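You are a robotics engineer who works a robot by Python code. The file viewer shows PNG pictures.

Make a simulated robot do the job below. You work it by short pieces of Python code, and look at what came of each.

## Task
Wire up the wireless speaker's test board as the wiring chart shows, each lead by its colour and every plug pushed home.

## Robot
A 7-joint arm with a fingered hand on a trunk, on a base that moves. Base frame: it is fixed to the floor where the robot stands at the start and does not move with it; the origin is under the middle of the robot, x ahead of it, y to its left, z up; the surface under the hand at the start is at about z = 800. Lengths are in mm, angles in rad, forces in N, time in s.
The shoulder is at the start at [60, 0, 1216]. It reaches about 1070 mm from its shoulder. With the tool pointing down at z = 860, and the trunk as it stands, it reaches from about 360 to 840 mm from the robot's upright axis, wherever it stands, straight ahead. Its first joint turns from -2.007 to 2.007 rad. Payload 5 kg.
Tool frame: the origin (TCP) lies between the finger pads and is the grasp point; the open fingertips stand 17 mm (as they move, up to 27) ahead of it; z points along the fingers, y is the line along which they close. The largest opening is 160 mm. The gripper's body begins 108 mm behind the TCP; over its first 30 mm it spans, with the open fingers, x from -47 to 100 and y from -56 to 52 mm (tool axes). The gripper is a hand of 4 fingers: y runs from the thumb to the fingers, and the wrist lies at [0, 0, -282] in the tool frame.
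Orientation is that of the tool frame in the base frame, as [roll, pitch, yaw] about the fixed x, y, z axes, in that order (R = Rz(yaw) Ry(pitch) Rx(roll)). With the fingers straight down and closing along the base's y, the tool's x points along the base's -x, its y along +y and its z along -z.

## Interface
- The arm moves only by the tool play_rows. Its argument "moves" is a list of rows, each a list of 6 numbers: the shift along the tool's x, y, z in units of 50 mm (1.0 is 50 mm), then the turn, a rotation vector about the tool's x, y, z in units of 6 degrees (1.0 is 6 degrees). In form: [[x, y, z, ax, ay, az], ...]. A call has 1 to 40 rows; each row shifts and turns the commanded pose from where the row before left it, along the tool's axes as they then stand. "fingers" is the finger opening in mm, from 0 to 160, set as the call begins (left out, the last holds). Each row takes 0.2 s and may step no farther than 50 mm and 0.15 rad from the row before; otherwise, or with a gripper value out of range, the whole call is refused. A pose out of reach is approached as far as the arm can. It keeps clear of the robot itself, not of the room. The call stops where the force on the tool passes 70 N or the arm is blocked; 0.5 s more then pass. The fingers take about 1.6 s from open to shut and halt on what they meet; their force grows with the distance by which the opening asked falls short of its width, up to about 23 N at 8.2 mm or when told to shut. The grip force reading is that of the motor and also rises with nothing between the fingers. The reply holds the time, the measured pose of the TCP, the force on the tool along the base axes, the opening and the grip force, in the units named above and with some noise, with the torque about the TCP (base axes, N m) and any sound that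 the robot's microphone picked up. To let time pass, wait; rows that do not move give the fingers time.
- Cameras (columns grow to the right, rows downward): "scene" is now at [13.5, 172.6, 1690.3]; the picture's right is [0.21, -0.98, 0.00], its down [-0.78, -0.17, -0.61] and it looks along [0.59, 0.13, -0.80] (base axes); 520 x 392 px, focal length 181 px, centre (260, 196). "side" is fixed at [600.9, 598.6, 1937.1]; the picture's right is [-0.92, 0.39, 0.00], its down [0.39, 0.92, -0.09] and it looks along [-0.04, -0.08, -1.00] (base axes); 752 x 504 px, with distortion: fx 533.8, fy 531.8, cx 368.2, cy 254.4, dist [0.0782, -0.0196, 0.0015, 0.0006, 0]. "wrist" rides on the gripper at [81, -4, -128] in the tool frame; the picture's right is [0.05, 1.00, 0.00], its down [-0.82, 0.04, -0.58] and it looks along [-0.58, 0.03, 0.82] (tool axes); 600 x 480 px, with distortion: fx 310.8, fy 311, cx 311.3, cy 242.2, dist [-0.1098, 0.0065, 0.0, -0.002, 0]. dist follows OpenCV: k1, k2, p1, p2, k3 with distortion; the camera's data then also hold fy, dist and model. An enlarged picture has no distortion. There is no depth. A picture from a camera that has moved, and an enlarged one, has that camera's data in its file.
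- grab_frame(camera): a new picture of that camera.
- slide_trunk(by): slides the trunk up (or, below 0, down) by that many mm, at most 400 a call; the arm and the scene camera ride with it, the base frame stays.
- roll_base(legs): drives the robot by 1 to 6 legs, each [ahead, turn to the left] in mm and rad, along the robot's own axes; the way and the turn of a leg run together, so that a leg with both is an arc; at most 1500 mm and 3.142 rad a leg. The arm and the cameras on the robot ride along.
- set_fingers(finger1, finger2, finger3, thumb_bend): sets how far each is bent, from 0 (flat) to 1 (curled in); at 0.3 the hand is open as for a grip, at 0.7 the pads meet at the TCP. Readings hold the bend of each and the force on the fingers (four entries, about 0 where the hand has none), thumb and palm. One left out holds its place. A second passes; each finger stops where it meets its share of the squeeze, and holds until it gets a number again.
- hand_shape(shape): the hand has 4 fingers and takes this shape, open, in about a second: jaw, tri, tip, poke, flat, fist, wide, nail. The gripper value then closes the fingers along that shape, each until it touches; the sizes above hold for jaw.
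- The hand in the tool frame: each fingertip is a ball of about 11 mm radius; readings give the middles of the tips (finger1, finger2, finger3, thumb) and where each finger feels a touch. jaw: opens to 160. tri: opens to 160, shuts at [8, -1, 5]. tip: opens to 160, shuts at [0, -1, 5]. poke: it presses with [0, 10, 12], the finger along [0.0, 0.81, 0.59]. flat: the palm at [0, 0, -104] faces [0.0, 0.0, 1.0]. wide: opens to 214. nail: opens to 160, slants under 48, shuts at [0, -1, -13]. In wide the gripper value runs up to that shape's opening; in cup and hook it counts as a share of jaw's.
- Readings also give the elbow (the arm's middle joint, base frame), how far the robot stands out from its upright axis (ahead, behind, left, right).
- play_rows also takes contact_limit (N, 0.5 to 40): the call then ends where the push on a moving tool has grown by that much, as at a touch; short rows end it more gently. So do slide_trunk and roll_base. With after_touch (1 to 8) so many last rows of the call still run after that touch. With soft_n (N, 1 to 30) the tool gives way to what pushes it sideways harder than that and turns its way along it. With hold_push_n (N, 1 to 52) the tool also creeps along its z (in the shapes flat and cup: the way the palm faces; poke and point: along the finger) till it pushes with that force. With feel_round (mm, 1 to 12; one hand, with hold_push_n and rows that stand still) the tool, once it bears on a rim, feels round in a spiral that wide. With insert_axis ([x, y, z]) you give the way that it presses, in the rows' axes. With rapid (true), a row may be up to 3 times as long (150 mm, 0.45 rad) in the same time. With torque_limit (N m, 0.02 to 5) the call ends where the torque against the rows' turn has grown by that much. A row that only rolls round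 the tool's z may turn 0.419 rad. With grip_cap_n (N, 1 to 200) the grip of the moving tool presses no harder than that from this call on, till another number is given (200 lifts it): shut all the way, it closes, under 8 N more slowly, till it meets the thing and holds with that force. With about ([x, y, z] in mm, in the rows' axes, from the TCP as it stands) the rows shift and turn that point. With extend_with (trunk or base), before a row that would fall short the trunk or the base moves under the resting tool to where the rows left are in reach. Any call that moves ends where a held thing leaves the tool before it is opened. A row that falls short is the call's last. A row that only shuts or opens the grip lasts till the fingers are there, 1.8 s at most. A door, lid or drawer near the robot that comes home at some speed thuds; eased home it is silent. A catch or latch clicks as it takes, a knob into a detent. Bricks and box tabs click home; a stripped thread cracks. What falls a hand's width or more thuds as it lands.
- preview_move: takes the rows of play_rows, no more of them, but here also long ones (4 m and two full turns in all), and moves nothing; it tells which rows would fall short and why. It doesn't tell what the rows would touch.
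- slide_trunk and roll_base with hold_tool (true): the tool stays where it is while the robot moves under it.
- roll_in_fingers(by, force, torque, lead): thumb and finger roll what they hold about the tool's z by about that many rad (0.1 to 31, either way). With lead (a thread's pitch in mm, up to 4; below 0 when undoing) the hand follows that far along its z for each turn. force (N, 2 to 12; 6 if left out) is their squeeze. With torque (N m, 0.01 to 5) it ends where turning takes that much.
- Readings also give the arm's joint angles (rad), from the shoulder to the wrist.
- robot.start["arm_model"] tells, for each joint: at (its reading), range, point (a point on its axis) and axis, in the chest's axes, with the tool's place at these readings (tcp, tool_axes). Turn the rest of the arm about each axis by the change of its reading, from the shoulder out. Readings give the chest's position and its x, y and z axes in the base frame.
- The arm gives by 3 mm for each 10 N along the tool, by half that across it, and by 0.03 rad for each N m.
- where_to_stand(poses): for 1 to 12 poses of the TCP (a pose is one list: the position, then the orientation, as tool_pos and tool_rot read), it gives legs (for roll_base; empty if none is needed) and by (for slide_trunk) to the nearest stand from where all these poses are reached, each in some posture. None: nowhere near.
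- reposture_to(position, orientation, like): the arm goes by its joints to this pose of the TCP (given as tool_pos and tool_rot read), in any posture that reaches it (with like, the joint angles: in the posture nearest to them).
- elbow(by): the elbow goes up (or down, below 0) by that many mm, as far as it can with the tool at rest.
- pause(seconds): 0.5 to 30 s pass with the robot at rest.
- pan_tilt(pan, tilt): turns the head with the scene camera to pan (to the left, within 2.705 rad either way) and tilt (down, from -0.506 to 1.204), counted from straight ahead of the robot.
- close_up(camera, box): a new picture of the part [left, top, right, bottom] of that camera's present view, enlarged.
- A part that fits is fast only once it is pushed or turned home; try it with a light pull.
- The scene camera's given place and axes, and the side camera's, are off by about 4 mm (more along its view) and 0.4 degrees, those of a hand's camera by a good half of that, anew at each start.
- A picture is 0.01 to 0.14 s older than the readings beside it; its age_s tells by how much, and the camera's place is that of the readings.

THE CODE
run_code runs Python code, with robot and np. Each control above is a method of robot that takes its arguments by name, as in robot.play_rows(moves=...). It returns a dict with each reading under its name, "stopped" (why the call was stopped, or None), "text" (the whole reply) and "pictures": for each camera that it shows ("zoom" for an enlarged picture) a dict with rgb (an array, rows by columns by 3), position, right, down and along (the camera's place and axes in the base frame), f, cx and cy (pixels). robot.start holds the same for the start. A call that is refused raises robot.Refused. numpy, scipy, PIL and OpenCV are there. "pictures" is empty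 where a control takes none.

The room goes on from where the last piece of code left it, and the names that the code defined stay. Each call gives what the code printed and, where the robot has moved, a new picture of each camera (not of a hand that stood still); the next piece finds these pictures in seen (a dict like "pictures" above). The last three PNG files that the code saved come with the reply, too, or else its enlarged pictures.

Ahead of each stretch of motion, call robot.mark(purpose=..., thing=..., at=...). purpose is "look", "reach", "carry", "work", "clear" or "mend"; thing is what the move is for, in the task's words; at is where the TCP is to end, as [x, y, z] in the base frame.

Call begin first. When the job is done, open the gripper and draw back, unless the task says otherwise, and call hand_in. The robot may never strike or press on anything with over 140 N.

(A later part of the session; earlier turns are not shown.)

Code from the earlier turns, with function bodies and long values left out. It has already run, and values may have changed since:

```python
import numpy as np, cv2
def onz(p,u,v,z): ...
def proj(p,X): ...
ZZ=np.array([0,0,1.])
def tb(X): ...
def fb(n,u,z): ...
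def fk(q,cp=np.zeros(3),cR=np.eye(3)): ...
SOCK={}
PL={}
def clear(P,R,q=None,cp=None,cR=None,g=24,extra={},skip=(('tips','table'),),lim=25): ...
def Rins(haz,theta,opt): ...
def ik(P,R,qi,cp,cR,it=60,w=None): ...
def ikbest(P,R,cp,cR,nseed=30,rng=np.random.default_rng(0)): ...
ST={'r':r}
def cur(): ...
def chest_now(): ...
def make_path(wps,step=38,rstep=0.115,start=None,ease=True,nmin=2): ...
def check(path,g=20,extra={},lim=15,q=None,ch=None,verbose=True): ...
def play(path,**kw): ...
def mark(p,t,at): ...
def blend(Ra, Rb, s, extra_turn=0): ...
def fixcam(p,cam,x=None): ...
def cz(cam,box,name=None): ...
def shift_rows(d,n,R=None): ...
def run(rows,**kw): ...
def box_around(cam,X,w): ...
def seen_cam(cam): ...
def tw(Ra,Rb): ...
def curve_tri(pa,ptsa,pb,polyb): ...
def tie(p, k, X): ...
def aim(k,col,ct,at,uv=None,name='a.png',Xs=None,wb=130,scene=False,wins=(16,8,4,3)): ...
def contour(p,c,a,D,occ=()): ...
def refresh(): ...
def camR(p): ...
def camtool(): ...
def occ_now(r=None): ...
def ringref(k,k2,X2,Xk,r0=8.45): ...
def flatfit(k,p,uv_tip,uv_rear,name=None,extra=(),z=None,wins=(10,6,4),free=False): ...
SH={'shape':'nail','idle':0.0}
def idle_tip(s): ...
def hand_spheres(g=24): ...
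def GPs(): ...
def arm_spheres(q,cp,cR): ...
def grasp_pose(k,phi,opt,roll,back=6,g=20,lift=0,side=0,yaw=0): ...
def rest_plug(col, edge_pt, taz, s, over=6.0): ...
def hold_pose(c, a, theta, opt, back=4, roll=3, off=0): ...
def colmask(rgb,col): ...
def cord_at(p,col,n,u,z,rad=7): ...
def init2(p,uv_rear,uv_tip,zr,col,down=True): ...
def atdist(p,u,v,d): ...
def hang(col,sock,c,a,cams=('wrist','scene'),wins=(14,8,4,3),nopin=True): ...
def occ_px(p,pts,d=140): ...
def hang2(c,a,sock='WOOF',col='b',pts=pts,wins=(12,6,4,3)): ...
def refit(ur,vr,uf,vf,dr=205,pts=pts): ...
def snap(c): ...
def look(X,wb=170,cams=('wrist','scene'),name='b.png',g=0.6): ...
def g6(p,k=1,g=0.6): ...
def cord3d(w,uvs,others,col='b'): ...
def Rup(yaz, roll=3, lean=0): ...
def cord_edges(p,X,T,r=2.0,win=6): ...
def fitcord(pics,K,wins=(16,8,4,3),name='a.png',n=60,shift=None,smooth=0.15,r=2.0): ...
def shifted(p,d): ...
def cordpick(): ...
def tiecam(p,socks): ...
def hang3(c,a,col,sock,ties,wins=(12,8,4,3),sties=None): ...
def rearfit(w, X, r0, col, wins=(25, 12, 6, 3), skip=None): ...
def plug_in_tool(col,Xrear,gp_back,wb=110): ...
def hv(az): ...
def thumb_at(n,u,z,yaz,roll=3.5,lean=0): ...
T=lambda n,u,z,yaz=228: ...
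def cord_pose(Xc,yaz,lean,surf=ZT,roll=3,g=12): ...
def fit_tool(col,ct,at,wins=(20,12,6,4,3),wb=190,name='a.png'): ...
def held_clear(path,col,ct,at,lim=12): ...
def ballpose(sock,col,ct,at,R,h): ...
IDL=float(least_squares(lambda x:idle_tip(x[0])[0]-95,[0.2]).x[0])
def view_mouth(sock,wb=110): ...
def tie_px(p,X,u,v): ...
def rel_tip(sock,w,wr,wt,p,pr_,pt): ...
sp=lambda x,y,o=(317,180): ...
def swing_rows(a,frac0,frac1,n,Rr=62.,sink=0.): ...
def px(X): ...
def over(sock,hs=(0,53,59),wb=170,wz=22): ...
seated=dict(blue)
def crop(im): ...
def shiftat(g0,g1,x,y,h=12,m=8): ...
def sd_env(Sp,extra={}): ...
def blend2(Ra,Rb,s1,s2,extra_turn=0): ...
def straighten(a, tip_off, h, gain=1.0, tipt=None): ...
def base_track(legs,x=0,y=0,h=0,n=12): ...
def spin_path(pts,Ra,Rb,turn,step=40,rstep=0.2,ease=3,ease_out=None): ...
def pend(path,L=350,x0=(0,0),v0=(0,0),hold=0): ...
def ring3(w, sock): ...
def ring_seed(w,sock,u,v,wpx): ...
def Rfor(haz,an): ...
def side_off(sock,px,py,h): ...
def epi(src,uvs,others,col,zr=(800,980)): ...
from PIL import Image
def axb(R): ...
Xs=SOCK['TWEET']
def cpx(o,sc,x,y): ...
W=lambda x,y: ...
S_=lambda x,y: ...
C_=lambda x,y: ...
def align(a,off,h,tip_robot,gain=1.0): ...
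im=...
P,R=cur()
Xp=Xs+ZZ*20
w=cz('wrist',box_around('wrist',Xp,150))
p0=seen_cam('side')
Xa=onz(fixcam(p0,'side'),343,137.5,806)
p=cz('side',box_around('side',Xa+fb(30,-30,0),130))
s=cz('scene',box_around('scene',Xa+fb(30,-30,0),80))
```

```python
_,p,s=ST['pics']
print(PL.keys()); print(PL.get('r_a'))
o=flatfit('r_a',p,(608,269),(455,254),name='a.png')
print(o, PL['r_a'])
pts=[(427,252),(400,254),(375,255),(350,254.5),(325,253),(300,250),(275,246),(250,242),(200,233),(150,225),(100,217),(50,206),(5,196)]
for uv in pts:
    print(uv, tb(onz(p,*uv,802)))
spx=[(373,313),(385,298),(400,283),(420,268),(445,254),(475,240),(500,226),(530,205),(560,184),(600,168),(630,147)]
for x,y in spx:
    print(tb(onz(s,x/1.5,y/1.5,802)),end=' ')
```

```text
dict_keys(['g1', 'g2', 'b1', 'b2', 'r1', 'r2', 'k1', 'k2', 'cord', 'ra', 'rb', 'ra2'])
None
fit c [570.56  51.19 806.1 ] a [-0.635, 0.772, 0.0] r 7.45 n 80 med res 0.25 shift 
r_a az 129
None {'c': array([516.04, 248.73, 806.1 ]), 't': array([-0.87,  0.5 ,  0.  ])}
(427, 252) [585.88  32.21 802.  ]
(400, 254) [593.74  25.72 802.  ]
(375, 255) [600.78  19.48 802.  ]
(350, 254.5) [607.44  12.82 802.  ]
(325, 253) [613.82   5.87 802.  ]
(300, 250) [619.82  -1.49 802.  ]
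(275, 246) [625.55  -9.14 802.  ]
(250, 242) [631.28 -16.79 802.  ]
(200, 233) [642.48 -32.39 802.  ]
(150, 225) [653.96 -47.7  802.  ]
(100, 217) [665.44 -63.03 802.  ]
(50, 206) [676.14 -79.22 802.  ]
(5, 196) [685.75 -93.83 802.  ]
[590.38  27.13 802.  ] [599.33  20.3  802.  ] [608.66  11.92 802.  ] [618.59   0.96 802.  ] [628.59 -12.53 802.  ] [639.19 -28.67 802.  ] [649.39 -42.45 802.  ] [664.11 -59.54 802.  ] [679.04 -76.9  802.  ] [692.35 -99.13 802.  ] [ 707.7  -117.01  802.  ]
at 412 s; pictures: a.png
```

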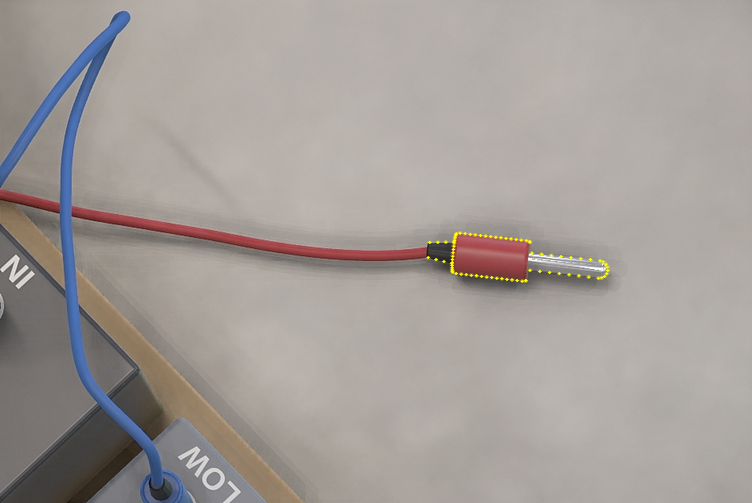

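```python
cp,cR=chest_now()
print({k:(np.round(v[0]),np.round(v[1]),v[2]) for k,v in seated.items() if k.startswith('bl') or k.startswith('k') or k in('LOWp','POWp')})
H=hand_spheres(12)
for k,v in H.items():
    v=np.array(v); print(k,len(v),v[:,:3].min(0),v[:,:3].max(0),v[:,3].max())
cordpts={12:(595,24.6,320),20:(601,19.3,317),30:(608,12.2,314),45:(618.5,0,308)}
for d,(n_,u_,az_) in cordpts.items():
    hd=az_-180
    for opt,yaz in (('M',hd+90),('P',hd-90)):
        for lean in (14,0,-12):
            SH['idle']=IDL
            Pp,Rp=cord_pose(fb(n_,u_,801.5),yaz,lean)[:2]
            print(d,opt,yaz,lean,tb(Pp),clear(Pp,Rp,g=12,extra=seated,lim=12)[:4])
```

```text
{'LOWp': (array([724.,  52., 855.]), array([724.,  52., 886.]), 7.5), 'k1': (array([724., 299., 895.]), array([715, 260, 935]), 3), 'POWp': (array([724., 124., 855.]), array([724., 124., 886.]), 6), 'k2': (array([715, 260, 935]), array([735, 175, 880]), 3), 'k3': (array([724., 124., 895.]), array([700, 160, 950]), 3), 'k4': (array([700, 160, 950]), array([685, 195, 910]), 3), 'bl0': (array([724., -45., 905.]), array([690, -45, 948]), 3), 'bl1': (array([690, -45, 948]), array([643, -54, 945]), 3), 'bl2': (array([643, -54, 945]), array([617, -75, 900]), 3), 'bl3': (array([617, -75, 900]), array([635, -86, 858]), 3), 'bl4': (array([635, -86, 858]), array([697, -16, 911]), 3), 'bl5': (array([697, -16, 911]), array([718,  20, 919]), 3), 'bl6': (array([718,  20, 919]), array([724.,  52., 895.]), 3)}
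tips 6 [ -8.  -19.5 -13.8] [ 8.  15.5  0.3] 12.0
dist 7 [  0.  -41.5 -20. ] [  0.   40.5 -14. ] 12.0
knuck 48 [ -8.5 -49.5 -27. ] [  8.5  47.5 -10.5] 4.0
pinch 27 [   0.   -62.5 -104. ] [  0.   59.5 -18.5] 15.0
f1 17 [  30.   36. -104.] [30.  95.   5.5] 13.0
f3 17 [ -30.   36. -104.] [-30.   95.    5.5] 13.0
palm 24 [ -30  -37 -147] [  30   37 -124] 20
wedge 1 [ -55    0 -125] [ -55    0 -125] 15
cam 9 [  45.  -14. -165.] [  84.    6. -124.] 17.0
flange 3 [   0.    0. -215.] [   0.    0. -170.] 42.0
12 M 230 14 [593.38  23.8  800.9 ] [(-16.3, 'f1', 'table'), (-12.9, 'cam', 'bl4'), (-1.8, 'f3', 'table'), (-0.5, 'palm', 'bl2')]
12 M 230 0 [593.94  23.33 798.98] [(-11.1, 'f1', 'table'), (-11.1, 'f3', 'table'), (2.0, 'dist', 'table'), (4.7, 'knuck', 'table')]
12 M 230 -12 [594.42  22.93 800.63] [(-15.6, 'f3', 'table'), (-3.1, 'f1', 'table'), (3.3, 'dist', 'table'), (4.3, 'knuck', 'table')]
12 P 50 14 [596.62  25.4  800.9 ] [(-16.3, 'f1', 'table'), (-7.9, 'f3', 'board'), (-1.8, 'f3', 'table'), (3.5, 'dist', 'table')]
12 P 50 0 [596.06  25.87 798.98] [(-11.1, 'f1', 'table'), (-11.1, 'f3', 'table'), (-5.8, 'f3', 'board'), (2.0, 'dist', 'table')]
12 P 50 -12 [595.58  26.27 800.63] [(-15.6, 'f3', 'table'), (-4.2, 'f3', 'board'), (-3.1, 'f1', 'table'), (3.3, 'dist', 'table')]
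20 M 227 14 [599.34  18.59 800.9 ] [(-16.3, 'f1', 'table'), (-7.1, 'palm', 'bl2'), (-4.0, 'cam', 'bl4'), (-3.7, 'palm', 'bl1')]
20 M 227 0 [599.87  18.09 798.98] [(-11.1, 'f1', 'table'), (-11.1, 'f3', 'table'), (2.0, 'dist', 'table'), (2.5, 'cam', 'bl4')]
20 M 227 -12 [600.33  17.67 800.63] [(-15.6, 'f3', 'table'), (-3.1, 'f1', 'table'), (3.3, 'dist', 'table'), (4.3, 'knuck', 'table')]
20 P 47 14 [602.66  20.01 800.9 ] [(-16.3, 'f1', 'table'), (-14.2, 'f3', 'board'), (-1.8, 'f3', 'table'), (-1.0, 'f3', 'amp')]
20 P 47 0 [602.13  20.51 798.98] [(-12.7, 'f3', 'board'), (-11.1, 'f1', 'table'), (-11.1, 'f3', 'table'), (2.0, 'dist', 'table')]
20 P 47 -12 [601.67  20.93 800.63] [(-15.6, 'f3', 'table'), (-12.8, 'f3', 'board'), (-3.1, 'f1', 'table'), (-1.3, 'palm', 'bl2')]
30 M 224 14 [606.31  11.58 800.9 ] [(-16.3, 'f1', 'table'), (-14.4, 'palm', 'bl2'), (-9.6, 'cam', 'bl1'), (-7.9, 'palm', 'bl1')]
30 M 224 0 [606.81  11.05 798.98] [(-11.1, 'f1', 'table'), (-11.1, 'f3', 'table'), (1.5, 'cam', 'bl1'), (2.0, 'dist', 'table')]
30 M 224 -12 [607.25  10.6  800.63] [(-15.6, 'f3', 'table'), (-3.1, 'f1', 'table'), (3.3, 'dist', 'table'), (4.3, 'knuck', 'table')]
30 P 44 14 [609.69  12.82 800.9 ] [(-16.3, 'f1', 'table'), (-14.2, 'f3', 'board'), (-7.8, 'f3', 'amp'), (-1.8, 'f3', 'table')]
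30 P 44 0 [609.19  13.35 798.98] [(-14.3, 'f3', 'board'), (-11.1, 'f1', 'table'), (-11.1, 'f3', 'table'), (-6.5, 'f3', 'amp')]
30 P 44 -12 [608.75  13.8  800.63] [(-15.6, 'f3', 'table'), (-14.0, 'f3', 'board'), (-8.7, 'palm', 'bl2'), (-7.9, 'palm', 'bl1')]
45 M 218 14 [616.75  -0.44 800.9 ] [(-20.6, 'palm', 'bl2'), (-16.3, 'f1', 'table'), (-15.7, 'palm', 'bl4'), (-13.9, 'palm', 'bl1')]
45 M 218 0 [617.2   -1.02 798.98] [(-11.6, 'cam', 'bl1'), (-11.1, 'f1', 'table'), (-11.1, 'f3', 'table'), (2.0, 'dist', 'table')]
45 M 218 -12 [617.58  -1.51 800.63] [(-15.6, 'f3', 'table'), (-10.8, 'cam', 'bl1'), (-5.4, 'cam', 'bl2'), (-3.1, 'f1', 'table')]
45 P 38 14 [620.25   0.44 800.9 ] [(-16.3, 'f1', 'table'), (-15.0, 'f3', 'amp'), (-14.2, 'f3', 'board'), (-1.8, 'f3', 'table')]
45 P 38 0 [619.8    1.02 798.98] [(-14.3, 'f3', 'board'), (-12.6, 'f3', 'amp'), (-11.1, 'f1', 'table'), (-11.1, 'f3', 'table')]
45 P 38 -12 [619.42   1.51 800.63] [(-20.7, 'palm', 'bl2'), (-15.6, 'f3', 'table'), (-14.4, 'palm', 'bl1'), (-14.0, 'f3', 'board')]
at 412 s; pictures: none, as the robot has not moved
```

```python
cp,cR=chest_now()
XH=SOCK['HIGH']
seat2=dict(seated); seat2['TWp']=(tb(SOCK['TWEET']),tb(SOCK['TWEET'])+[0,0,31],7.5)
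psd=fixcam(seen_cam('side'),'side'); psc=fixcam(seen_cam('scene'),'scene')
print(tb(np.array(psd['position'])),tb(np.array(psc['position'])))
def allsph(P,R,q,g):
    H=hand_spheres(g); L=[]
    for k,v in H.items():
        v=np.array(v); L.append(np.c_[P+v[:,:3]@R.T,v[:,3]])
    A=arm_spheres(q,cp,cR)
    for k,v in A.items(): L.append(np.array(v))
    return np.vstack(L)
def vis(S,C,X):
    d=(X-C); L=np.linalg.norm(d); d/=L
    t=np.clip((S[:,:3]-C)@d,120,L)
    return float((np.linalg.norm(S[:,:3]-C-t[:,None]*d,axis=1)-S[:,3]).min())
SH['shape']='nail'
res=[]
for opt in 'MP':
  for haz in (75,90,105,120,150,180,200,220,240):
    for th in (45,58,70,80):
        SH['idle']=IDL
        R_=Rins(haz,th,opt); P_=XH+ZZ*89
        qs=ikbest(P_,R_,cp,cR,nseed=8)
        best=None
        for q in qs:
            cl=clear(P_,R_,q,cp,cR,g=0,extra=seat2,lim=40)
            m=cl[0][0] if cl else 40
            if best is None or m>best[0]: best=(m,q,cl)
        if best is None: print(opt,haz,th,'no ik'); continue
        S=allsph(P_,R_,best[1],0)
        if best[0]>-3:
            print(opt,haz,th,np.round(best[1],1),best[2][:2],'side',round(vis(S,np.array(psd['position']),XH+ZZ*5)),'scene',round(vis(S,np.array(psc['position']),XH+ZZ*5)))
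```

```text
[ 774.32  346.96 1938.41] [ 222.39  441.61 1696.25]
M 75 45 [-0.1  0.7 -0.   1.9 -1.2  1.2 -2.4] [(15.2, 'f3', 'k3'), (15.2, 'f3', 'k4')] side -3 scene -52
M 75 58 [-0.2  0.9 -0.1  1.9  2.5 -1.4  1.5] [(6.0, 'f3', 'k4'), (8.7, 'f3', 'k3')] side -10 scene -63
M 90 45 [-0.   0.7  0.   2.1 -1.5  1.  -2.3] [(26.7, 'f3', 'k3'), (26.7, 'f3', 'k4')] side -5 scene -45
M 90 58 [-1.   1.3 -1.1  2.  -2.9 -0.6  0.3] [(17.0, 'f3', 'k4'), (17.9, 'f3', 'k3')] side -9 scene -1
M 90 70 [-0.3  0.9 -0.1  2.   2.3 -1.4  1.7] [(1.5, 'wedge', 'k2'), (6.6, 'f3', 'k4')] side 0 scene -46
M 105 45 [-1.   1.  -1.   2.2 -2.9 -0.2 -0.2] [(14.3, 'wrist', 'chart'), (16.7, 'flange', 'chart')] side -1 scene -4
M 150 45 [-0.9  1.2 -1.2  2.6 -0.2 -1.  -3. ] [(19.3, 'pinch', 'k3'), (19.3, 'pinch', 'k4')] side -8 scene -44
M 150 58 no ik
M 150 70 no ik
M 200 45 [ 0.7  0.6  0.   2.4  1.6  0.8 -1.5] [(9.6, 'f3', 'bl5'), (13.4, 'f3', 'bl6')] side 10 scene 2
M 200 58 [ 1.9  1.3  1.   2.4 -0.5 -0.1  0.4] [(5.5, 'f3', 'bl5'), (10.8, 'f3', 'bl6')] side 11 scene -6
M 200 70 [ 0.9  0.9  0.   2.3 -0.8 -1.5  1.9] [(-0.6, 'f3', 'bl5'), (8.5, 'f3', 'bl6')] side 12 scene -7
M 220 45 [ 1.2  0.7  0.4  2.2  0.9  0.7 -1.2] [(28.1, 'f3', 'bl5'), (28.1, 'f3', 'bl6')] side 15 scene 13
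M 220 58 [-0.1  1.4 -1.1  2.1  0.2 -2.8 -3. ] [(22.4, 'f3', 'bl5'), (23.1, 'f3', 'bl6')] side 16 scene -48
M 220 70 [ 0.9  0.9 -0.   2.1 -1.3 -1.5  2.2] [(6.2, 'palm', 'bl1'), (6.2, 'palm', 'bl2')] side 17 scene 9
M 220 80 [ 1.5  1.2  0.6  2.   0.7  1.1 -1.6] [(-2.4, 'palm', 'bl2'), (-2.3, 'f3', 'bl5')] side 17 scene 8
M 240 45 [ 1.7  1.3  1.2  1.9  2.9 -0.9 -2.8] [(36.5, 'wedge', 'bl1'), (37.2, 'f3', 'cone')] side 16 scene 22
M 240 58 [ 0.9  0.9  0.   1.9 -1.7 -1.4  2.4] [(10.1, 'wedge', 'bl1'), (14.9, 'palm', 'bl0')] side 18 scene 22
P 75 45 [-0.   0.7  0.   1.9 -1.3  1.2  0.7] [(24.6, 'pinch', 'k3'), (24.6, 'pinch', 'k4')] side -11 scene -49
P 75 58 [-0.1  0.9  0.   1.9  2.5 -1.4 -1.6] [(-1.3, 'cam', 'g1'), (-1.3, 'cam', 'g2')] side 4 scene -64
P 90 45 [-0.   0.7  0.   2.1 -1.5  1.   0.8] [(24.7, 'cam', 'k1'), (24.7, 'cam', 'k2')] side -5 scene -44
P 105 45 [-0.   0.6  0.   2.2  1.9 -0.9 -1.7] [(14.4, 'wrist', 'chart'), (16.7, 'flange', 'chart')] side 1 scene -37
P 150 58 no ik
P 150 70 no ik
P 200 45 [1.6 0.9 1.  2.4 2.6 0.1 0.7] [(5.0, 'f1', 'k4'), (13.1, 'f3', 'k3')] side 11 scene 5
P 200 58 [0.9 0.7 0.1 2.4 1.6 1.1 1.3] [(0.9, 'f1', 'k4'), (12.7, 'f3', 'k3')] side 12 scene 0
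P 200 70 [ 0.2  1.1 -0.7  2.3 -0.1 -2.3 -0.5] [(-1.9, 'f1', 'k4'), (12.6, 'f3', 'k3')] side 12 scene -23
P 200 80 [ 1.1  1.   0.2  2.3 -0.9 -1.5 -1.3] [(-2.7, 'f1', 'k4'), (12.8, 'f3', 'k3')] side 12 scene -11
P 220 45 [ 1.7  1.1  1.1  2.2  2.9 -0.4  0.4] [(11.7, 'f3', 'k4'), (12.8, 'f3', 'k3')] side 14 scene 8
P 220 58 [ 0.8  0.8 -0.1  2.1 -1.4 -1.3 -1. ] [(15.9, 'f3', 'k4'), (16.0, 'f3', 'k3')] side 16 scene 0
P 220 70 [ 0.9  0.9  0.   2.1 -1.3 -1.5 -1. ] [(6.2, 'palm', 'bl1'), (6.2, 'palm', 'bl2')] side 16 scene -6
P 220 80 [ 1.   1.   0.1  2.  -1.2 -1.6 -1. ] [(-2.4, 'palm', 'bl2'), (-2.3, 'palm', 'bl1')] side 16 scene -11
P 240 45 [ 0.8  0.7 -0.   1.9  0.7  1.2  1.8] [(6.0, 'cam', 'bl1'), (12.6, 'cam', 'bl2')] side 15 scene -10
at 412 s; pictures: none, as the robot has not moved
```

```python
cp,cR=chest_now()
SH['shape']='nail'; SH['idle']=0
def ikn(P,R,qi):
    o=ik(P,R,np.array(qi,float),cp,cR)
    return o
print(ikn(*cord_pose(fb(608,12.2,801.5),224,0)[:2],[0.85,0.79,0.1,2.23,2.34,-0.23,-0.64]))
for d,(n_,u_,az_) in {30:(608,12.2,314),37:(613,6.8,311)}.items():
  for lean in (0,-6,-12):
    for dy in (0,-8,8):
        Pp,Rp=cord_pose(fb(n_,u_,801.5),az_-90+dy,lean)[:2]
        o=ikn(Pp,Rp,[0.8,0.79,0.08,2.23,2.34,-0.23,-0.64]); o2=ikn(Pp+ZZ*100,Rp,o[0])
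        print(d,lean,dy,o[0],o2[0][4:],[c for c in clear(Pp,Rp,g=12,extra=seat2,lim=16) if c[1] not in('dist','knuck')][:4])
```

```text
(array([ 0.8 ,  0.82,  0.21,  2.13,  2.44, -0.34, -0.59]), np.float64(4.1596447941771335e-05))
30 0 0 [ 0.8   0.82  0.2   2.13  2.45 -0.33 -0.6 ] [ 2.65 -0.57 -0.69] [(1.5, 'cam', 'bl1'), (2.3, 'cam', 'bl4'), (4.7, 'pinch', 'table'), (6.0, 'cam', 'bl0')]
30 0 -8 [ 0.78  0.82  0.19  2.12  2.52 -0.33 -0.52] [ 2.7  -0.57 -0.59] [(-3.6, 'cam', 'bl1'), (2.7, 'cam', 'bl2'), (4.7, 'pinch', 'table'), (8.2, 'cam', 'bl4')]
30 0 8 [ 0.81  0.82  0.22  2.13  2.39 -0.34 -0.68] [ 2.61 -0.57 -0.79] [(-3.3, 'cam', 'bl4'), (-2.0, 'cam', 'bl5'), (4.7, 'pinch', 'table'), (5.1, 'cam', 'bl1')]
30 -6 0 [ 0.58  0.79 -0.02  2.21  2.32 -0.09 -0.51] [ 2.48 -0.4  -0.59] [(-1.7, 'cam', 'bl1'), (3.9, 'cam', 'bl2'), (5.4, 'pinch', 'table'), (8.5, 'f3', 'table')]
30 -6 -8 [ 0.57  0.79 -0.02  2.2   2.39 -0.11 -0.43] [ 2.55 -0.4  -0.5 ] [(-4.8, 'cam', 'bl1'), (-4.0, 'cam', 'bl2'), (5.4, 'pinch', 'table'), (8.5, 'f3', 'table')]
30 -6 8 [ 0.59  0.79 -0.01  2.22  2.24 -0.07 -0.59] [ 2.43 -0.39 -0.69] [(2.9, 'cam', 'bl1'), (5.4, 'pinch', 'table'), (8.5, 'f3', 'table'), (9.1, 'cam', 'bl4')]
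30 -12 0 [ 0.25  0.82 -0.34  2.29  2.27  0.21 -0.48] [ 2.24 -0.19 -0.4 ] [(4.4, 'cam', 'bl1'), (5.9, 'cam', 'bl2'), (5.9, 'pinch', 'table'), (6.0, 'f3', 'table')]
30 -12 -8 [ 0.25  0.82 -0.32  2.27  2.34  0.15 -0.37] [ 2.37 -0.21 -0.35] [(0.6, 'cam', 'bl1'), (0.7, 'cam', 'bl2'), (5.9, 'pinch', 'table'), (6.0, 'f3', 'table')]
30 -12 8 [ 0.25  0.83 -0.36  2.29  2.2   0.26 -0.59] [ 2.14 -0.18 -0.48] [(5.9, 'pinch', 'table'), (6.0, 'f3', 'table'), (9.2, 'cam', 'bl1'), (12.8, 'cam', 'bl2')]
37 0 0 [ 0.81  0.83  0.21  2.1   2.48 -0.36 -0.58] [ 2.68 -0.58 -0.66] [(-4.8, 'cam', 'bl1'), (2.2, 'cam', 'bl0'), (4.7, 'pinch', 'table'), (6.0, 'cam', 'bl4')]
37 0 -8 [ 0.79  0.83  0.19  2.1   2.55 -0.35 -0.5 ] [ 2.72 -0.58 -0.56] [(-8.7, 'cam', 'bl1'), (3.0, 'cam', 'bl2'), (4.7, 'pinch', 'table'), (9.5, 'cam', 'bl0')]
37 0 8 [ 0.82  0.83  0.23  2.11  2.42 -0.36 -0.66] [ 2.63 -0.59 -0.75] [(-0.1, 'cam', 'bl4'), (0.3, 'cam', 'bl0'), (0.6, 'cam', 'bl1'), (2.8, 'cam', 'bl5')]
37 -6 0 [ 0.6   0.79  0.    2.19  2.36 -0.12 -0.49] [ 2.52 -0.41 -0.57] [(-5.5, 'cam', 'bl1'), (1.7, 'cam', 'bl2'), (5.4, 'pinch', 'table'), (5.5, 'cam', 'bl0')]
37 -6 -8 [ 0.58  0.8  -0.01  2.18  2.43 -0.14 -0.41] [ 2.59 -0.42 -0.47] [(-6.6, 'cam', 'bl1'), (-6.1, 'cam', 'bl2'), (5.4, 'pinch', 'table'), (8.1, 'cam', 'bl0')]
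37 -6 8 [ 0.62  0.79  0.01  2.19  2.28 -0.1  -0.57] [ 2.46 -0.41 -0.66] [(-2.8, 'cam', 'bl1'), (5.4, 'pinch', 'table'), (7.5, 'cam', 'bl0'), (7.6, 'cam', 'bl4')]
37 -12 0 [ 0.28  0.82 -0.31  2.26  2.3   0.16 -0.44] [ 2.31 -0.21 -0.41] [(-3.0, 'cam', 'bl1'), (-0.3, 'cam', 'bl2'), (5.9, 'pinch', 'table'), (6.0, 'f3', 'table')]
37 -12 -8 [ 0.29  0.82 -0.28  2.25  2.37  0.1  -0.34] [ 2.42 -0.23 -0.34] [(-6.3, 'cam', 'bl1'), (-6.1, 'cam', 'bl2'), (5.9, 'pinch', 'table'), (6.0, 'f3', 'table')]
37 -12 8 [ 0.28  0.82 -0.33  2.27  2.22  0.21 -0.54] [ 2.21 -0.2  -0.48] [(1.3, 'cam', 'bl1'), (5.9, 'pinch', 'table'), (6.0, 'f3', 'table'), (7.0, 'cam', 'bl2')]
at 412 s; pictures: none, as the robot has not moved
```

```python
SH['shape']='nail'
for idle in (0,IDL):
  SH['idle']=idle
  for haz in (85,92,100):
    for th in (52,60,68):
        R_=Rins(haz,th,'M'); P_=XH+ZZ*87-hv(haz)*8 if np.ndim(hv(haz)) else None
        o=ikn(P_,R_,[0,0.8,0.05,2,1.8,-1.2,0.9]); q=o[0]
        S=allsph(P_,R_,q,0)
        print(round(idle,2),haz,th,np.round(q,1),clear(P_,R_,q,cp,cR,g=0,extra=seat2,lim=40)[:4],'side',round(vis(S,np.array(psd['position']),XH+ZZ*5)),'scene',round(vis(S,np.array(psc['position']),XH+ZZ*5)))
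print(tb(hv(90)))
SH['shape']='tip'; SH['idle']=0
for haz in (88,95,102):
    for th in (12,24,34):
        R_=Rins(haz,th,'M'); P_=XH+ZZ*22-R_@GPs()
        o=ikn(P_,R_,[0,0.8,0.05,2,1.8,-0.7,0.6]); q=o[0]
        print('tip',haz,th,np.round(q,1),clear(P_,R_,q,cp,cR,g=15,extra=seat2,lim=30)[:4])
SH['shape']='nail'; SH['idle']=IDL
```

```text
0 85 52 [-0.1  0.8  0.   2.   2.3 -1.2  1.5] [(16.5, 'f3', 'k3'), (16.5, 'f3', 'k4'), (28.8, 'pinch', 'k3'), (28.8, 'pinch', 'k4')] side -10 scene -54
0 85 60 [-0.1  0.8 -0.   2.   2.3 -1.3  1.6] [(10.1, 'f3', 'k4'), (11.2, 'f3', 'k3'), (19.5, 'pinch', 'k3'), (19.5, 'pinch', 'k4')] side -7 scene -63
0 85 68 [-0.2  0.9 -0.1  1.9  2.4 -1.4  1.7] [(2.2, 'f3', 'k4'), (9.9, 'f3', 'k3'), (10.0, 'pinch', 'k3'), (10.0, 'pinch', 'k4')] side 8 scene -52
0 92 52 [-0.1  0.7  0.   2.1  2.1 -1.1  1.5] [(21.3, 'f3', 'k3'), (21.3, 'f3', 'k4'), (27.6, 'wrist', 'chart'), (33.9, 'pinch', 'k3')] side -3 scene -51
0 92 60 [-0.1  0.8 -0.   2.1  2.2 -1.3  1.6] [(11.7, 'wrist', 'chart'), (14.8, 'f3', 'k4'), (15.5, 'f3', 'k3'), (24.1, 'wedge', 'k2')] side -11 scene -63
0 92 68 [-0.2  0.9 -0.1  2.   2.2 -1.4  1.7] [(6.9, 'f3', 'k4'), (7.8, 'wedge', 'k2'), (8.7, 'wrist', 'chart'), (13.4, 'f3', 'k3')] side 6 scene -54
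0 100 52 [-0.   0.7  0.   2.2  1.9 -1.1  1.6] [(6.6, 'wrist', 'chart'), (18.5, 'fore', 'chart'), (22.3, 'flange', 'chart'), (27.4, 'f3', 'k3')] side -3 scene -47
0 100 60 [-0.1  0.8 -0.   2.2  2.  -1.2  1.7] [(-18.3, 'wrist', 'chart'), (-2.2, 'fore', 'chart'), (20.5, 'flange', 'chart'), (20.9, 'f3', 'k4')] side -8 scene -61
0 100 68 [-0.2  0.9 -0.   2.1  2.  -1.4  1.8] [(-26.0, 'wrist', 'chart'), (-8.7, 'fore', 'chart'), (13.6, 'f3', 'k4'), (15.1, 'wedge', 'k2')] side 4 scene -56
0.26 85 52 [-0.1  0.8  0.   2.   2.3 -1.2  1.5] [(14.0, 'f3', 'k3'), (14.0, 'f3', 'k4'), (28.8, 'pinch', 'k3'), (28.8, 'pinch', 'k4')] side -10 scene -54
0.26 85 60 [-0.1  0.8 -0.   2.   2.3 -1.3  1.6] [(7.6, 'f3', 'k4'), (8.8, 'f3', 'k3'), (19.5, 'pinch', 'k3'), (19.5, 'pinch', 'k4')] side -7 scene -63
0.26 85 68 [-0.2  0.9 -0.1  1.9  2.4 -1.4  1.7] [(0.6, 'f3', 'k4'), (8.2, 'f3', 'k3'), (10.0, 'pinch', 'k3'), (10.0, 'pinch', 'k4')] side 8 scene -52
0.26 92 52 [-0.1  0.7  0.   2.1  2.1 -1.1  1.5] [(19.6, 'f3', 'k3'), (19.6, 'f3', 'k4'), (27.6, 'wrist', 'chart'), (33.9, 'pinch', 'k3')] side -3 scene -51
0.26 92 60 [-0.1  0.8 -0.   2.1  2.2 -1.3  1.6] [(11.7, 'wrist', 'chart'), (13.2, 'f3', 'k4'), (13.9, 'f3', 'k3'), (24.1, 'wedge', 'k2')] side -11 scene -63
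0.26 92 68 [-0.2  0.9 -0.1  2.   2.2 -1.4  1.7] [(6.1, 'f3', 'k4'), (7.8, 'wedge', 'k2'), (8.7, 'wrist', 'chart'), (12.5, 'f3', 'k3')] side 6 scene -54
0.26 100 52 [-0.   0.7  0.   2.2  1.9 -1.1  1.6] [(6.6, 'wrist', 'chart'), (18.5, 'fore', 'chart'), (22.3, 'flange', 'chart'), (26.6, 'f3', 'k3')] side -3 scene -47
0.26 100 60 [-0.1  0.8 -0.   2.2  2.  -1.2  1.7] [(-18.3, 'wrist', 'chart'), (-2.2, 'fore', 'chart'), (20.4, 'f3', 'k4'), (20.5, 'flange', 'chart')] side -8 scene -61
0.26 100 68 [-0.2  0.9 -0.   2.1  2.  -1.4  1.8] [(-26.0, 'wrist', 'chart'), (-8.7, 'fore', 'chart'), (13.6, 'f3', 'k4'), (15.1, 'wedge', 'k2')] side 4 scene -56
[0. 1. 0.]
tip 88 12 [ 0.4  0.7  0.2  2.   2.6 -0.6  0.6] [(4.4, 'tips', 'fins'), (5.6, 'tips', 'amp'), (7.4, 'dist', 'fins'), (13.7, 'dist', 'amp')]
tip 88 24 [ 0.2  0.7  0.   2.1  2.3 -0.6  0.9] [(1.2, 'f3', 'k3'), (1.2, 'f3', 'k4'), (4.3, 'tips', 'fins'), (5.0, 'tips', 'amp')]
tip 88 34 [-0.   0.8 -0.   2.1  2.2 -0.8  1.2] [(-3.0, 'f3', 'k4'), (1.9, 'f3', 'k3'), (4.3, 'tips', 'fins'), (5.1, 'tips', 'amp')]
tip 95 12 [ 0.4  0.7  0.2  2.1  2.5 -0.5  0.5] [(4.4, 'tips', 'fins'), (5.6, 'tips', 'amp'), (7.5, 'dist', 'fins'), (13.7, 'dist', 'amp')]
tip 95 24 [ 0.2  0.7  0.   2.1  2.2 -0.6  0.9] [(4.4, 'tips', 'fins'), (5.0, 'tips', 'amp'), (7.2, 'dist', 'fins'), (7.3, 'f3', 'k3')]
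tip 95 34 [-0.   0.7 -0.   2.1  2.1 -0.7  1.2] [(2.8, 'f3', 'k4'), (4.3, 'tips', 'fins'), (5.1, 'tips', 'amp'), (6.2, 'f3', 'k3')]
tip 102 12 [ 0.5  0.7  0.2  2.1  2.4 -0.5  0.4] [(3.9, 'tips', 'fins'), (5.6, 'tips', 'amp'), (7.7, 'dist', 'fins'), (13.7, 'dist', 'amp')]
tip 102 24 [ 0.2  0.7  0.   2.1  2.1 -0.5  0.9] [(4.5, 'tips', 'fins'), (5.0, 'tips', 'amp'), (7.4, 'dist', 'fins'), (10.0, 'palm', 'k3')]
tip 102 34 [-0.   0.7 -0.1  2.2  1.9 -0.6  1.3] [(4.6, 'tips', 'fins'), (4.7, 'palm', 'k4'), (4.8, 'palm', 'k3'), (5.1, 'tips', 'amp')]
at 412 s; pictures: none, as the robot has not moved
```

```python
SH['shape']='nail'; SH['idle']=0
P,R=cur(); cp,cR=chest_now(); qn=np.array(ST['r']['joint angles'])
seat3=dict(seat2); seat3['r0']=(np.array([725,-144,896.]),np.array([722,-130,945.]),3); seat3['r1']=(np.array([722,-130,945.]),np.array([720,-105,930.]),3)
Xc=fb(606.6,13.6,801.5)+fb(-1,-3,0)*0
Pk,Rk=cord_pose(Xc,226,1)[:2]
print(tb(Pk),axb(Rk))
Pr=P-R[:,2]*40+ZZ*8
Pr2=P-R[:,2]*75+ZZ*70
print(tb(Pr),tb(Pr2))
def jpath(Pa,Ra,qa,Pb,Rb,qb_,n=14,pr=True):
    qa=ikn(Pa,Ra,qa)[0]; qb=ikn(Pb,Rb,qb_)[0]
    print('qa',qa,'qb',qb)
    for s_ in np.linspace(0,1,n):
        q=qa+(qb-qa)*s_; o=fk(q,cp,cR); Pp,Rp=o[0],o[1]
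        print(round(s_,2),np.round(tb(Pp)),np.round(tb(Rp[:,2]),2),clear(Pp,Rp,q,cp,cR,g=16,extra=seat3,lim=40)[:2])
    return qa,qb
Ph=Pk+ZZ*110-Rk[:,0]*45
qa,qb=jpath(Pr2,R,qn,Ph,Rk,[0.75,0.6,0.08,2.23,2.6,-0.5,-0.7])
```

```text
[605.41  12.45 799.12] [[ 0.72 -0.7  -0.02]
 [-0.69 -0.72  0.05]
 [-0.05 -0.03 -1.  ]]
[ 701.43 -167.75  923.59] [ 674.98 -188.6   995.11]
qa [ 1.31  1.14  0.07  1.29  0.45  1.89 -1.48] qb [ 0.88  0.49  0.31  2.32  2.79 -0.49 -0.85]
0.0 [ 675. -189.  995.] [ 0.76  0.6  -0.27] []
0.08 [ 715. -191. 1000.] [ 0.81  0.5  -0.29] []
0.15 [ 751. -195. 1004.] [ 0.86  0.4  -0.32] []
0.23 [ 781. -199. 1005.] [ 0.89  0.29 -0.35] []
0.31 [ 803. -202. 1004.] [ 0.9   0.17 -0.39] []
0.38 [ 815. -202.  998.] [ 0.89  0.06 -0.45] []
0.46 [ 818. -198.  988.] [ 0.85 -0.04 -0.52] []
0.54 [ 810. -187.  974.] [ 0.79 -0.12 -0.61] []
0.62 [ 792. -169.  957.] [ 0.7  -0.17 -0.7 ] []
0.69 [ 764. -142.  940.] [ 0.58 -0.2  -0.79] [(24.2, 'tips', 'r0'), (24.7, 'tips', 'r1')]
0.77 [ 727. -106.  924.] [ 0.44 -0.2  -0.87] [(-4.9, 'tips', 'r1'), (0.0, 'dist', 'r1')]
0.85 [681. -63. 912.] [ 0.29 -0.17 -0.94] [(-2.0, 'dist', 'bl0'), (-0.9, 'tips', 'bl0')]
0.92 [629. -12. 907.] [ 0.12 -0.11 -0.99] [(20.6, 'knuck', 'bl2'), (23.5, 'dist', 'bl2')]
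1.0 [573.  44. 910.] [-0.05 -0.03 -1.  ] []
at 412 s; pictures: none, as the robot has not moved
```

```python
def jeval(Pa,Ra,qa,Pb,Rb,qb_,n=12):
    qa=ikn(Pa,Ra,qa)[0]; qb=ikn(Pb,Rb,qb_)[0]
    X=[];m=99
    for s_ in np.linspace(0,1,n):
        q=qa+(qb-qa)*s_; o=fk(q,cp,cR); X.append(tb(o[0]))
        c_=clear(o[0],o[1],q,cp,cR,g=16,extra=seat3,lim=99)
        if c_: m=min(m,c_[0][0])
    X=np.array(X); d=(X[-1]-X[0]); d/=np.linalg.norm(d)
    dev=np.linalg.norm((X-X[0])-np.outer((X-X[0])@d,d),axis=1).max()
    return qa,qb,X,m,dev
for (Sx,th,hz) in [((640,-170,1020),45,200),((630,-150,1010),30,190),((620,-130,1000),20,180),((620,-130,1000),10,175),((600,-130,1000),30,215)]:
    Ra_=Rins(hz,th,'M')
    for (Ex,le) in [((565,40,930),-8),((565,40,980),-12)]:
        Rb_=Rup(226,3,le)
        pth=make_path([(Pr,R),(fb(*Sx),Ra_)])
        q=qn
        for Pp,Rp in pth: q=ikn(Pp,Rp,q)[0]
        qa,qb,X,m,dev=jeval(fb(*Sx),Ra_,q,fb(*Ex),Rb_,[0.7,0.5,0.08,2.3,2.4,-0.4,-0.6])
        print(Sx,th,hz,Ex,le,'qa',np.round(qa,1),'qb',np.round(qb,1),'clr',m,'dev',round(dev),'len',round(np.linalg.norm(np.diff(X,axis=0),axis=1).sum()),'mid',np.round(X[6]))
```

```text
(640, -170, 1020) 45 200 (565, 40, 930) -8 qa [ 1.   0.7 -0.2  1.8  0.8  1.3 -1.1] qb [ 0.8  0.4  0.2  2.5  2.5 -0.3 -0.7] clr 2.1 dev 81 len 343 mid [ 705. -124.  987.]
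(640, -170, 1020) 45 200 (565, 40, 980) -12 qa [ 1.   0.7 -0.2  1.8  0.8  1.3 -1.1] qb [ 0.9  0.2  0.3  2.5  2.7 -0.3 -0.8] clr 49.6 dev 81 len 350 mid [ 709. -135. 1034.]
(630, -150, 1010) 30 190 (565, 40, 930) -8 qa [ 0.8  0.5 -0.4  2.   0.8  1.  -0.8] qb [ 0.8  0.4  0.2  2.5  2.5 -0.3 -0.7] clr 8.8 dev 65 len 291 mid [ 678. -105.  980.]
(630, -150, 1010) 30 190 (565, 40, 980) -12 qa [ 0.8  0.5 -0.4  2.   0.8  1.  -0.8] qb [ 0.9  0.2  0.3  2.5  2.7 -0.3 -0.8] clr 55.0 dev 68 len 296 mid [ 682. -113. 1023.]
(620, -130, 1000) 20 180 (565, 40, 930) -8 qa [ 0.6  0.5 -0.5  2.   0.7  0.8 -0.4] qb [ 0.8  0.4  0.2  2.5  2.5 -0.3 -0.7] clr 11.6 dev 62 len 260 mid [666. -88. 973.]
(620, -130, 1000) 20 180 (565, 40, 980) -12 qa [ 0.6  0.5 -0.5  2.   0.7  0.8 -0.4] qb [ 0.9  0.2  0.3  2.5  2.7 -0.3 -0.8] clr 52.0 dev 66 len 265 mid [ 671.  -94. 1013.]
(620, -130, 1000) 10 175 (565, 40, 930) -8 qa [ 0.4  0.5 -0.6  2.   0.5  0.9 -0. ] qb [ 0.8  0.4  0.2  2.5  2.5 -0.3 -0.7] clr 4.6 dev 82 len 282 mid [684. -85. 970.]
(620, -130, 1000) 10 175 (565, 40, 980) -12 qa [ 0.4  0.5 -0.6  2.   0.5  0.9 -0. ] qb [ 0.9  0.2  0.3  2.5  2.7 -0.3 -0.8] clr 50.6 dev 87 len 291 mid [ 691.  -91. 1012.]
(600, -130, 1000) 30 215 (565, 40, 930) -8 qa [ 0.9  0.6 -0.3  1.9  0.5  1.2 -1.1] qb [ 0.8  0.4  0.2  2.5  2.5 -0.3 -0.7] clr 5.9 dev 108 len 334 mid [ 701. -104.  985.]
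(600, -130, 1000) 30 215 (565, 40, 980) -12 qa [ 0.9  0.6 -0.3  1.9  0.5  1.2 -1.1] qb [ 0.9  0.2  0.3  2.5  2.7 -0.3 -0.8] clr 52.2 dev 116 len 349 mid [ 706. -114. 1031.]
at 412 s; pictures: none, as the robot has not moved
```

```python
P,R=cur()
Pr=P-R[:,2]*30+ZZ*6
mark('clear','red lead, TWEETER IN plug',Pr)
rows=[[0]*6]*2+shift_rows(Pr-P,4)
r=run(rows,fingers=18,contact_limit=4); SH['idle']=0
Xp=SOCK['TWEET']+ZZ*30
p=cz('side',box_around('side',Xp,130)); s=cz('scene',box_around('scene',Xp,80))
Image.fromarray(np.hstack([cv2.resize(g6(im),(int(im['rgb'].shape[1]*600/im['rgb'].shape[0]),600)) for im in (p,s)])).save('a.png')
```

```text
t 414.7 stop None | pos [ 710.14 -159.66  919.5 ] F [ 0.16  0.15 -0.1 ] M [0.02, 0.03, -0.03] gap 17.4 gf 0.0 [0.0, 0.0, 0.0, 0.0, 0.0, 0.0]
  tips [[30.0, 123.1, -15.1], [0.3, 20.4, -12.5], [-29.6, 124.5, -14.9], [-0.6, -22.0, -14.2]] q [1.248, 1.272, 0.082, 1.26, 0.548, 1.773, -1.496] chest z 1218.0
   ["joints allow a turn about the tool's z of: [5.236, -2.443]"]
at 415 s; pictures: scene, wrist, side, a.png
```

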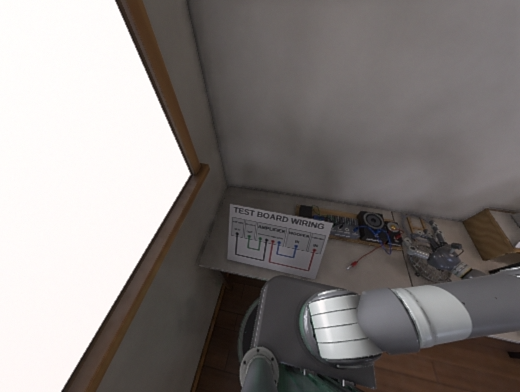

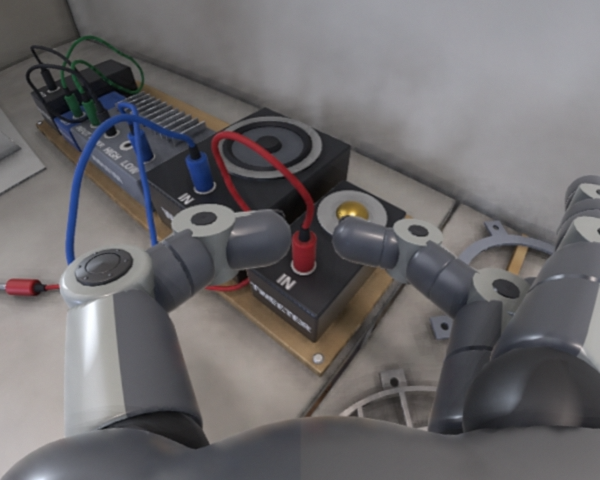

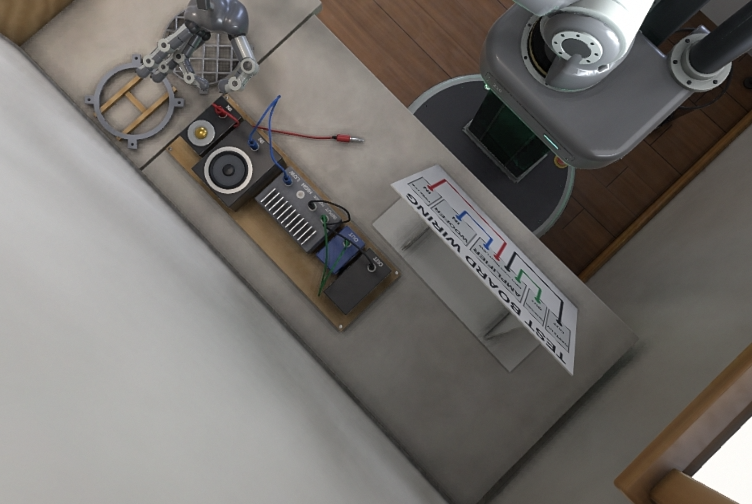

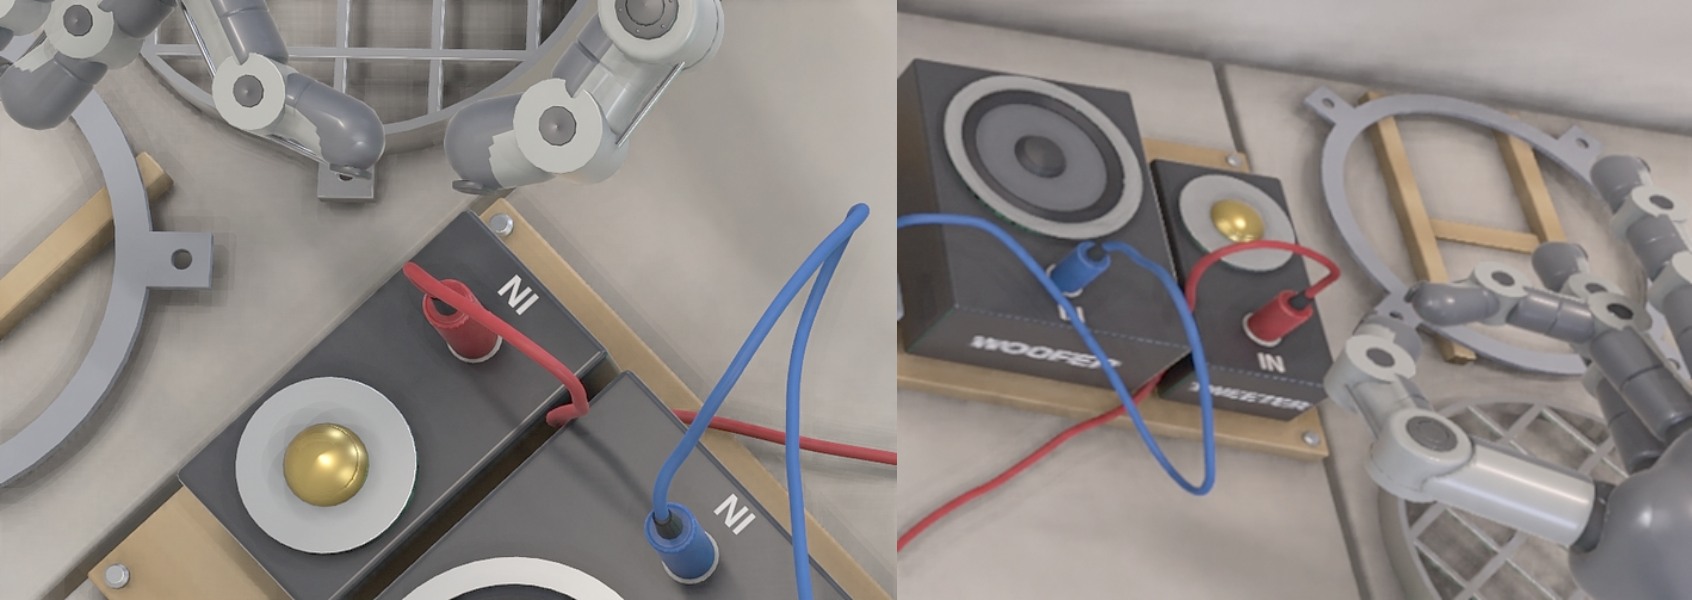

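```python
P,R=cur(); cp,cR=chest_now()
Ra_=Rins(192,28,'M'); Sx=fb(622,-148,1022)
path=make_path([(P-R[:,2]*28+ZZ*42,blend(R,Ra_,0.3)),(Sx,Ra_)],step=30,rstep=0.125)
check(path,g=13,extra=seat3,lim=30)
mark('reach','red lead, free plug',Pk)
r=play(path,fingers=13)
qn=np.array(ST['r']['joint angles']); cp,cR=chest_now(); P,R=cur()
Rb_=Rup(226,3,-12); Ex=fb(562,42,985)
for like in ([0.7,0.3,0.08,2.4,2.5,-0.3,-0.7],[0.9,0.3,0.35,2.4,2.3,-0.3,-0.5]):
    qa,qb,X,m,dev=jeval(P,R,qn,Ex,Rb_,like)
    print(qa,qb,m,dev); print(np.round(X))
```

```text
rows 10 q end [ 0.77  0.5  -0.39  1.96  0.7   0.98 -0.73] 
 near: [(21.5, 0, ('tips', 'r0')), (26.5, 0, ('tips', 'TWp')), (27.2, 0, ('dist', 'r0')), (29.2, 0, ('tips', 'r1'))]
t 417.1 stop None | pos [ 619.93 -149.56 1020.3 ] F [-0.16  0.7   0.3 ] M [-0.02, 0.0, 0.0] gap 12.1 gf 0.1 [0.0, 0.0, 0.0, 0.1, 0.0, 0.0]
  tips [[30.0, 123.1, -15.1], [0.8, 17.2, -11.7], [-30.0, 118.9, -10.4], [0.1, -19.1, -13.7]] q [0.798, 0.51, -0.372, 1.955, 0.696, 0.99, -0.745] chest z 1218.0
   ["joints allow a turn about the tool's z of: [4.887, -3.316]"]
  err [-2.07 -1.56 -1.7 ] [ 0.12 -0.4   0.07]
[ 0.79  0.51 -0.37  1.96  0.7   0.98 -0.74] [ 0.86  0.17  0.28  2.51  2.76 -0.34 -0.89] 62.9 78.31053475279553
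[[ 620. -150. 1020.]
 [ 652. -149. 1028.]
 [ 675. -148. 1036.]
 [ 689. -146. 1041.]
 [ 695. -140. 1044.]
 [ 693. -132. 1042.]
 [ 684. -118. 1037.]
 [ 669.  -98. 1028.]
 [ 648.  -72. 1017.]
 [ 623.  -40. 1005.]
 [ 594.   -2.  994.]
 [ 562.   42.  985.]]
[ 0.79  0.51 -0.37  1.96  0.7   0.98 -0.74] [ 1.11  0.19  0.55  2.51  2.62 -0.37 -0.74] 61.0 78.4365630772464
[[ 620. -150. 1020.]
 [ 650. -147. 1026.]
 [ 672. -145. 1031.]
 [ 687. -141. 1036.]
 [ 693. -134. 1037.]
 [ 693. -124. 1036.]
 [ 685. -110. 1031.]
 [ 671.  -90. 1024.]
 [ 651.  -64. 1014.]
 [ 626.  -34. 1003.]
 [ 596.    2.  993.]
 [ 562.   42.  985.]]
at 417 s; pictures: scene, wrist, side
```

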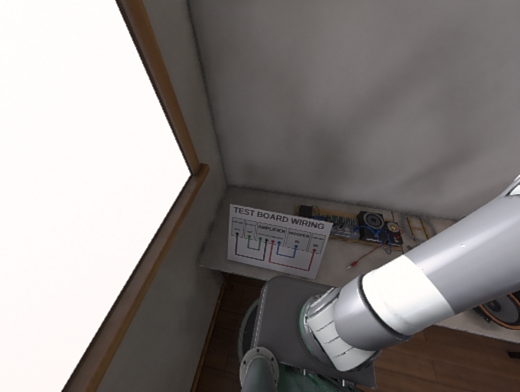

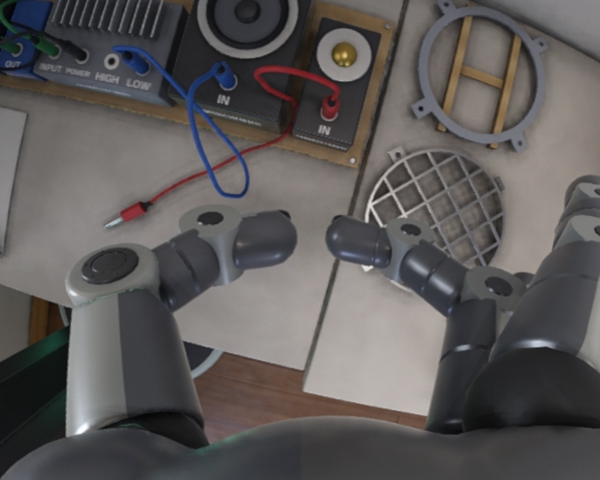

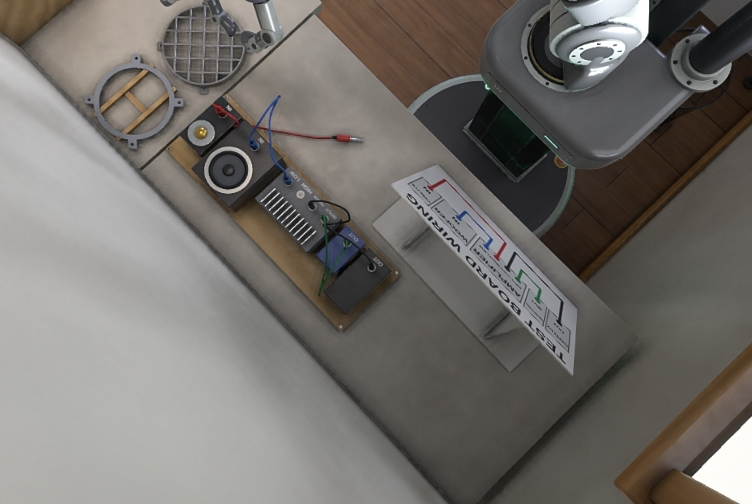

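```python
Xb=fb(660,-30,880)
w=cz('wrist',box_around('wrist',Xb,230)); p=cz('side',box_around('side',Xb,130)); s=cz('scene',box_around('scene',Xb,80))
ST['pics']=[w,p,s]
Image.fromarray(np.hstack([g6(w),g6(p)[:480]])).save('a.png')
for nm,cam in (('w',w),('p',p),('s',s)): print(nm,proj(cam,SOCK['HIGH']),proj(cam,SOCK['WOOF']))
im=[g6(c_).copy() for c_ in (w,p,s)]
for c_,i_ in zip((w,p,s),im):
    for k,v in seated.items():
        if k.startswith('bl'):
            a_,b_=proj(c_,fb(*v[0])),proj(c_,fb(*v[1]))
            cv2.line(i_,tuple(int(x) for x in a_),tuple(int(x) for x in b_),(255,255,0),1,cv2.LINE_AA)
Image.fromarray(np.hstack([cv2.resize(i_,(int(i_.shape[1]*480/i_.shape[0]),480)) for i_ in im])).save('b.png')
```

```text
Traceback (most recent call last):
  File "code257", line 4, in <module>
    Image.fromarray(np.hstack([g6(w),g6(p)[:480]])).save('a.png')
                    ~~~~~~~~~^^^^^^^^^^^^^^^^^^^^^
ValueError: all the input array dimensions except for the concatenation axis must match exactly, but along dimension 0, the array at index 0 has size 479 and the array at index 1 has size 480
at 417 s; pictures: 1067_zoom.png, 1069_zoom.png, 1071_zoom.png
```

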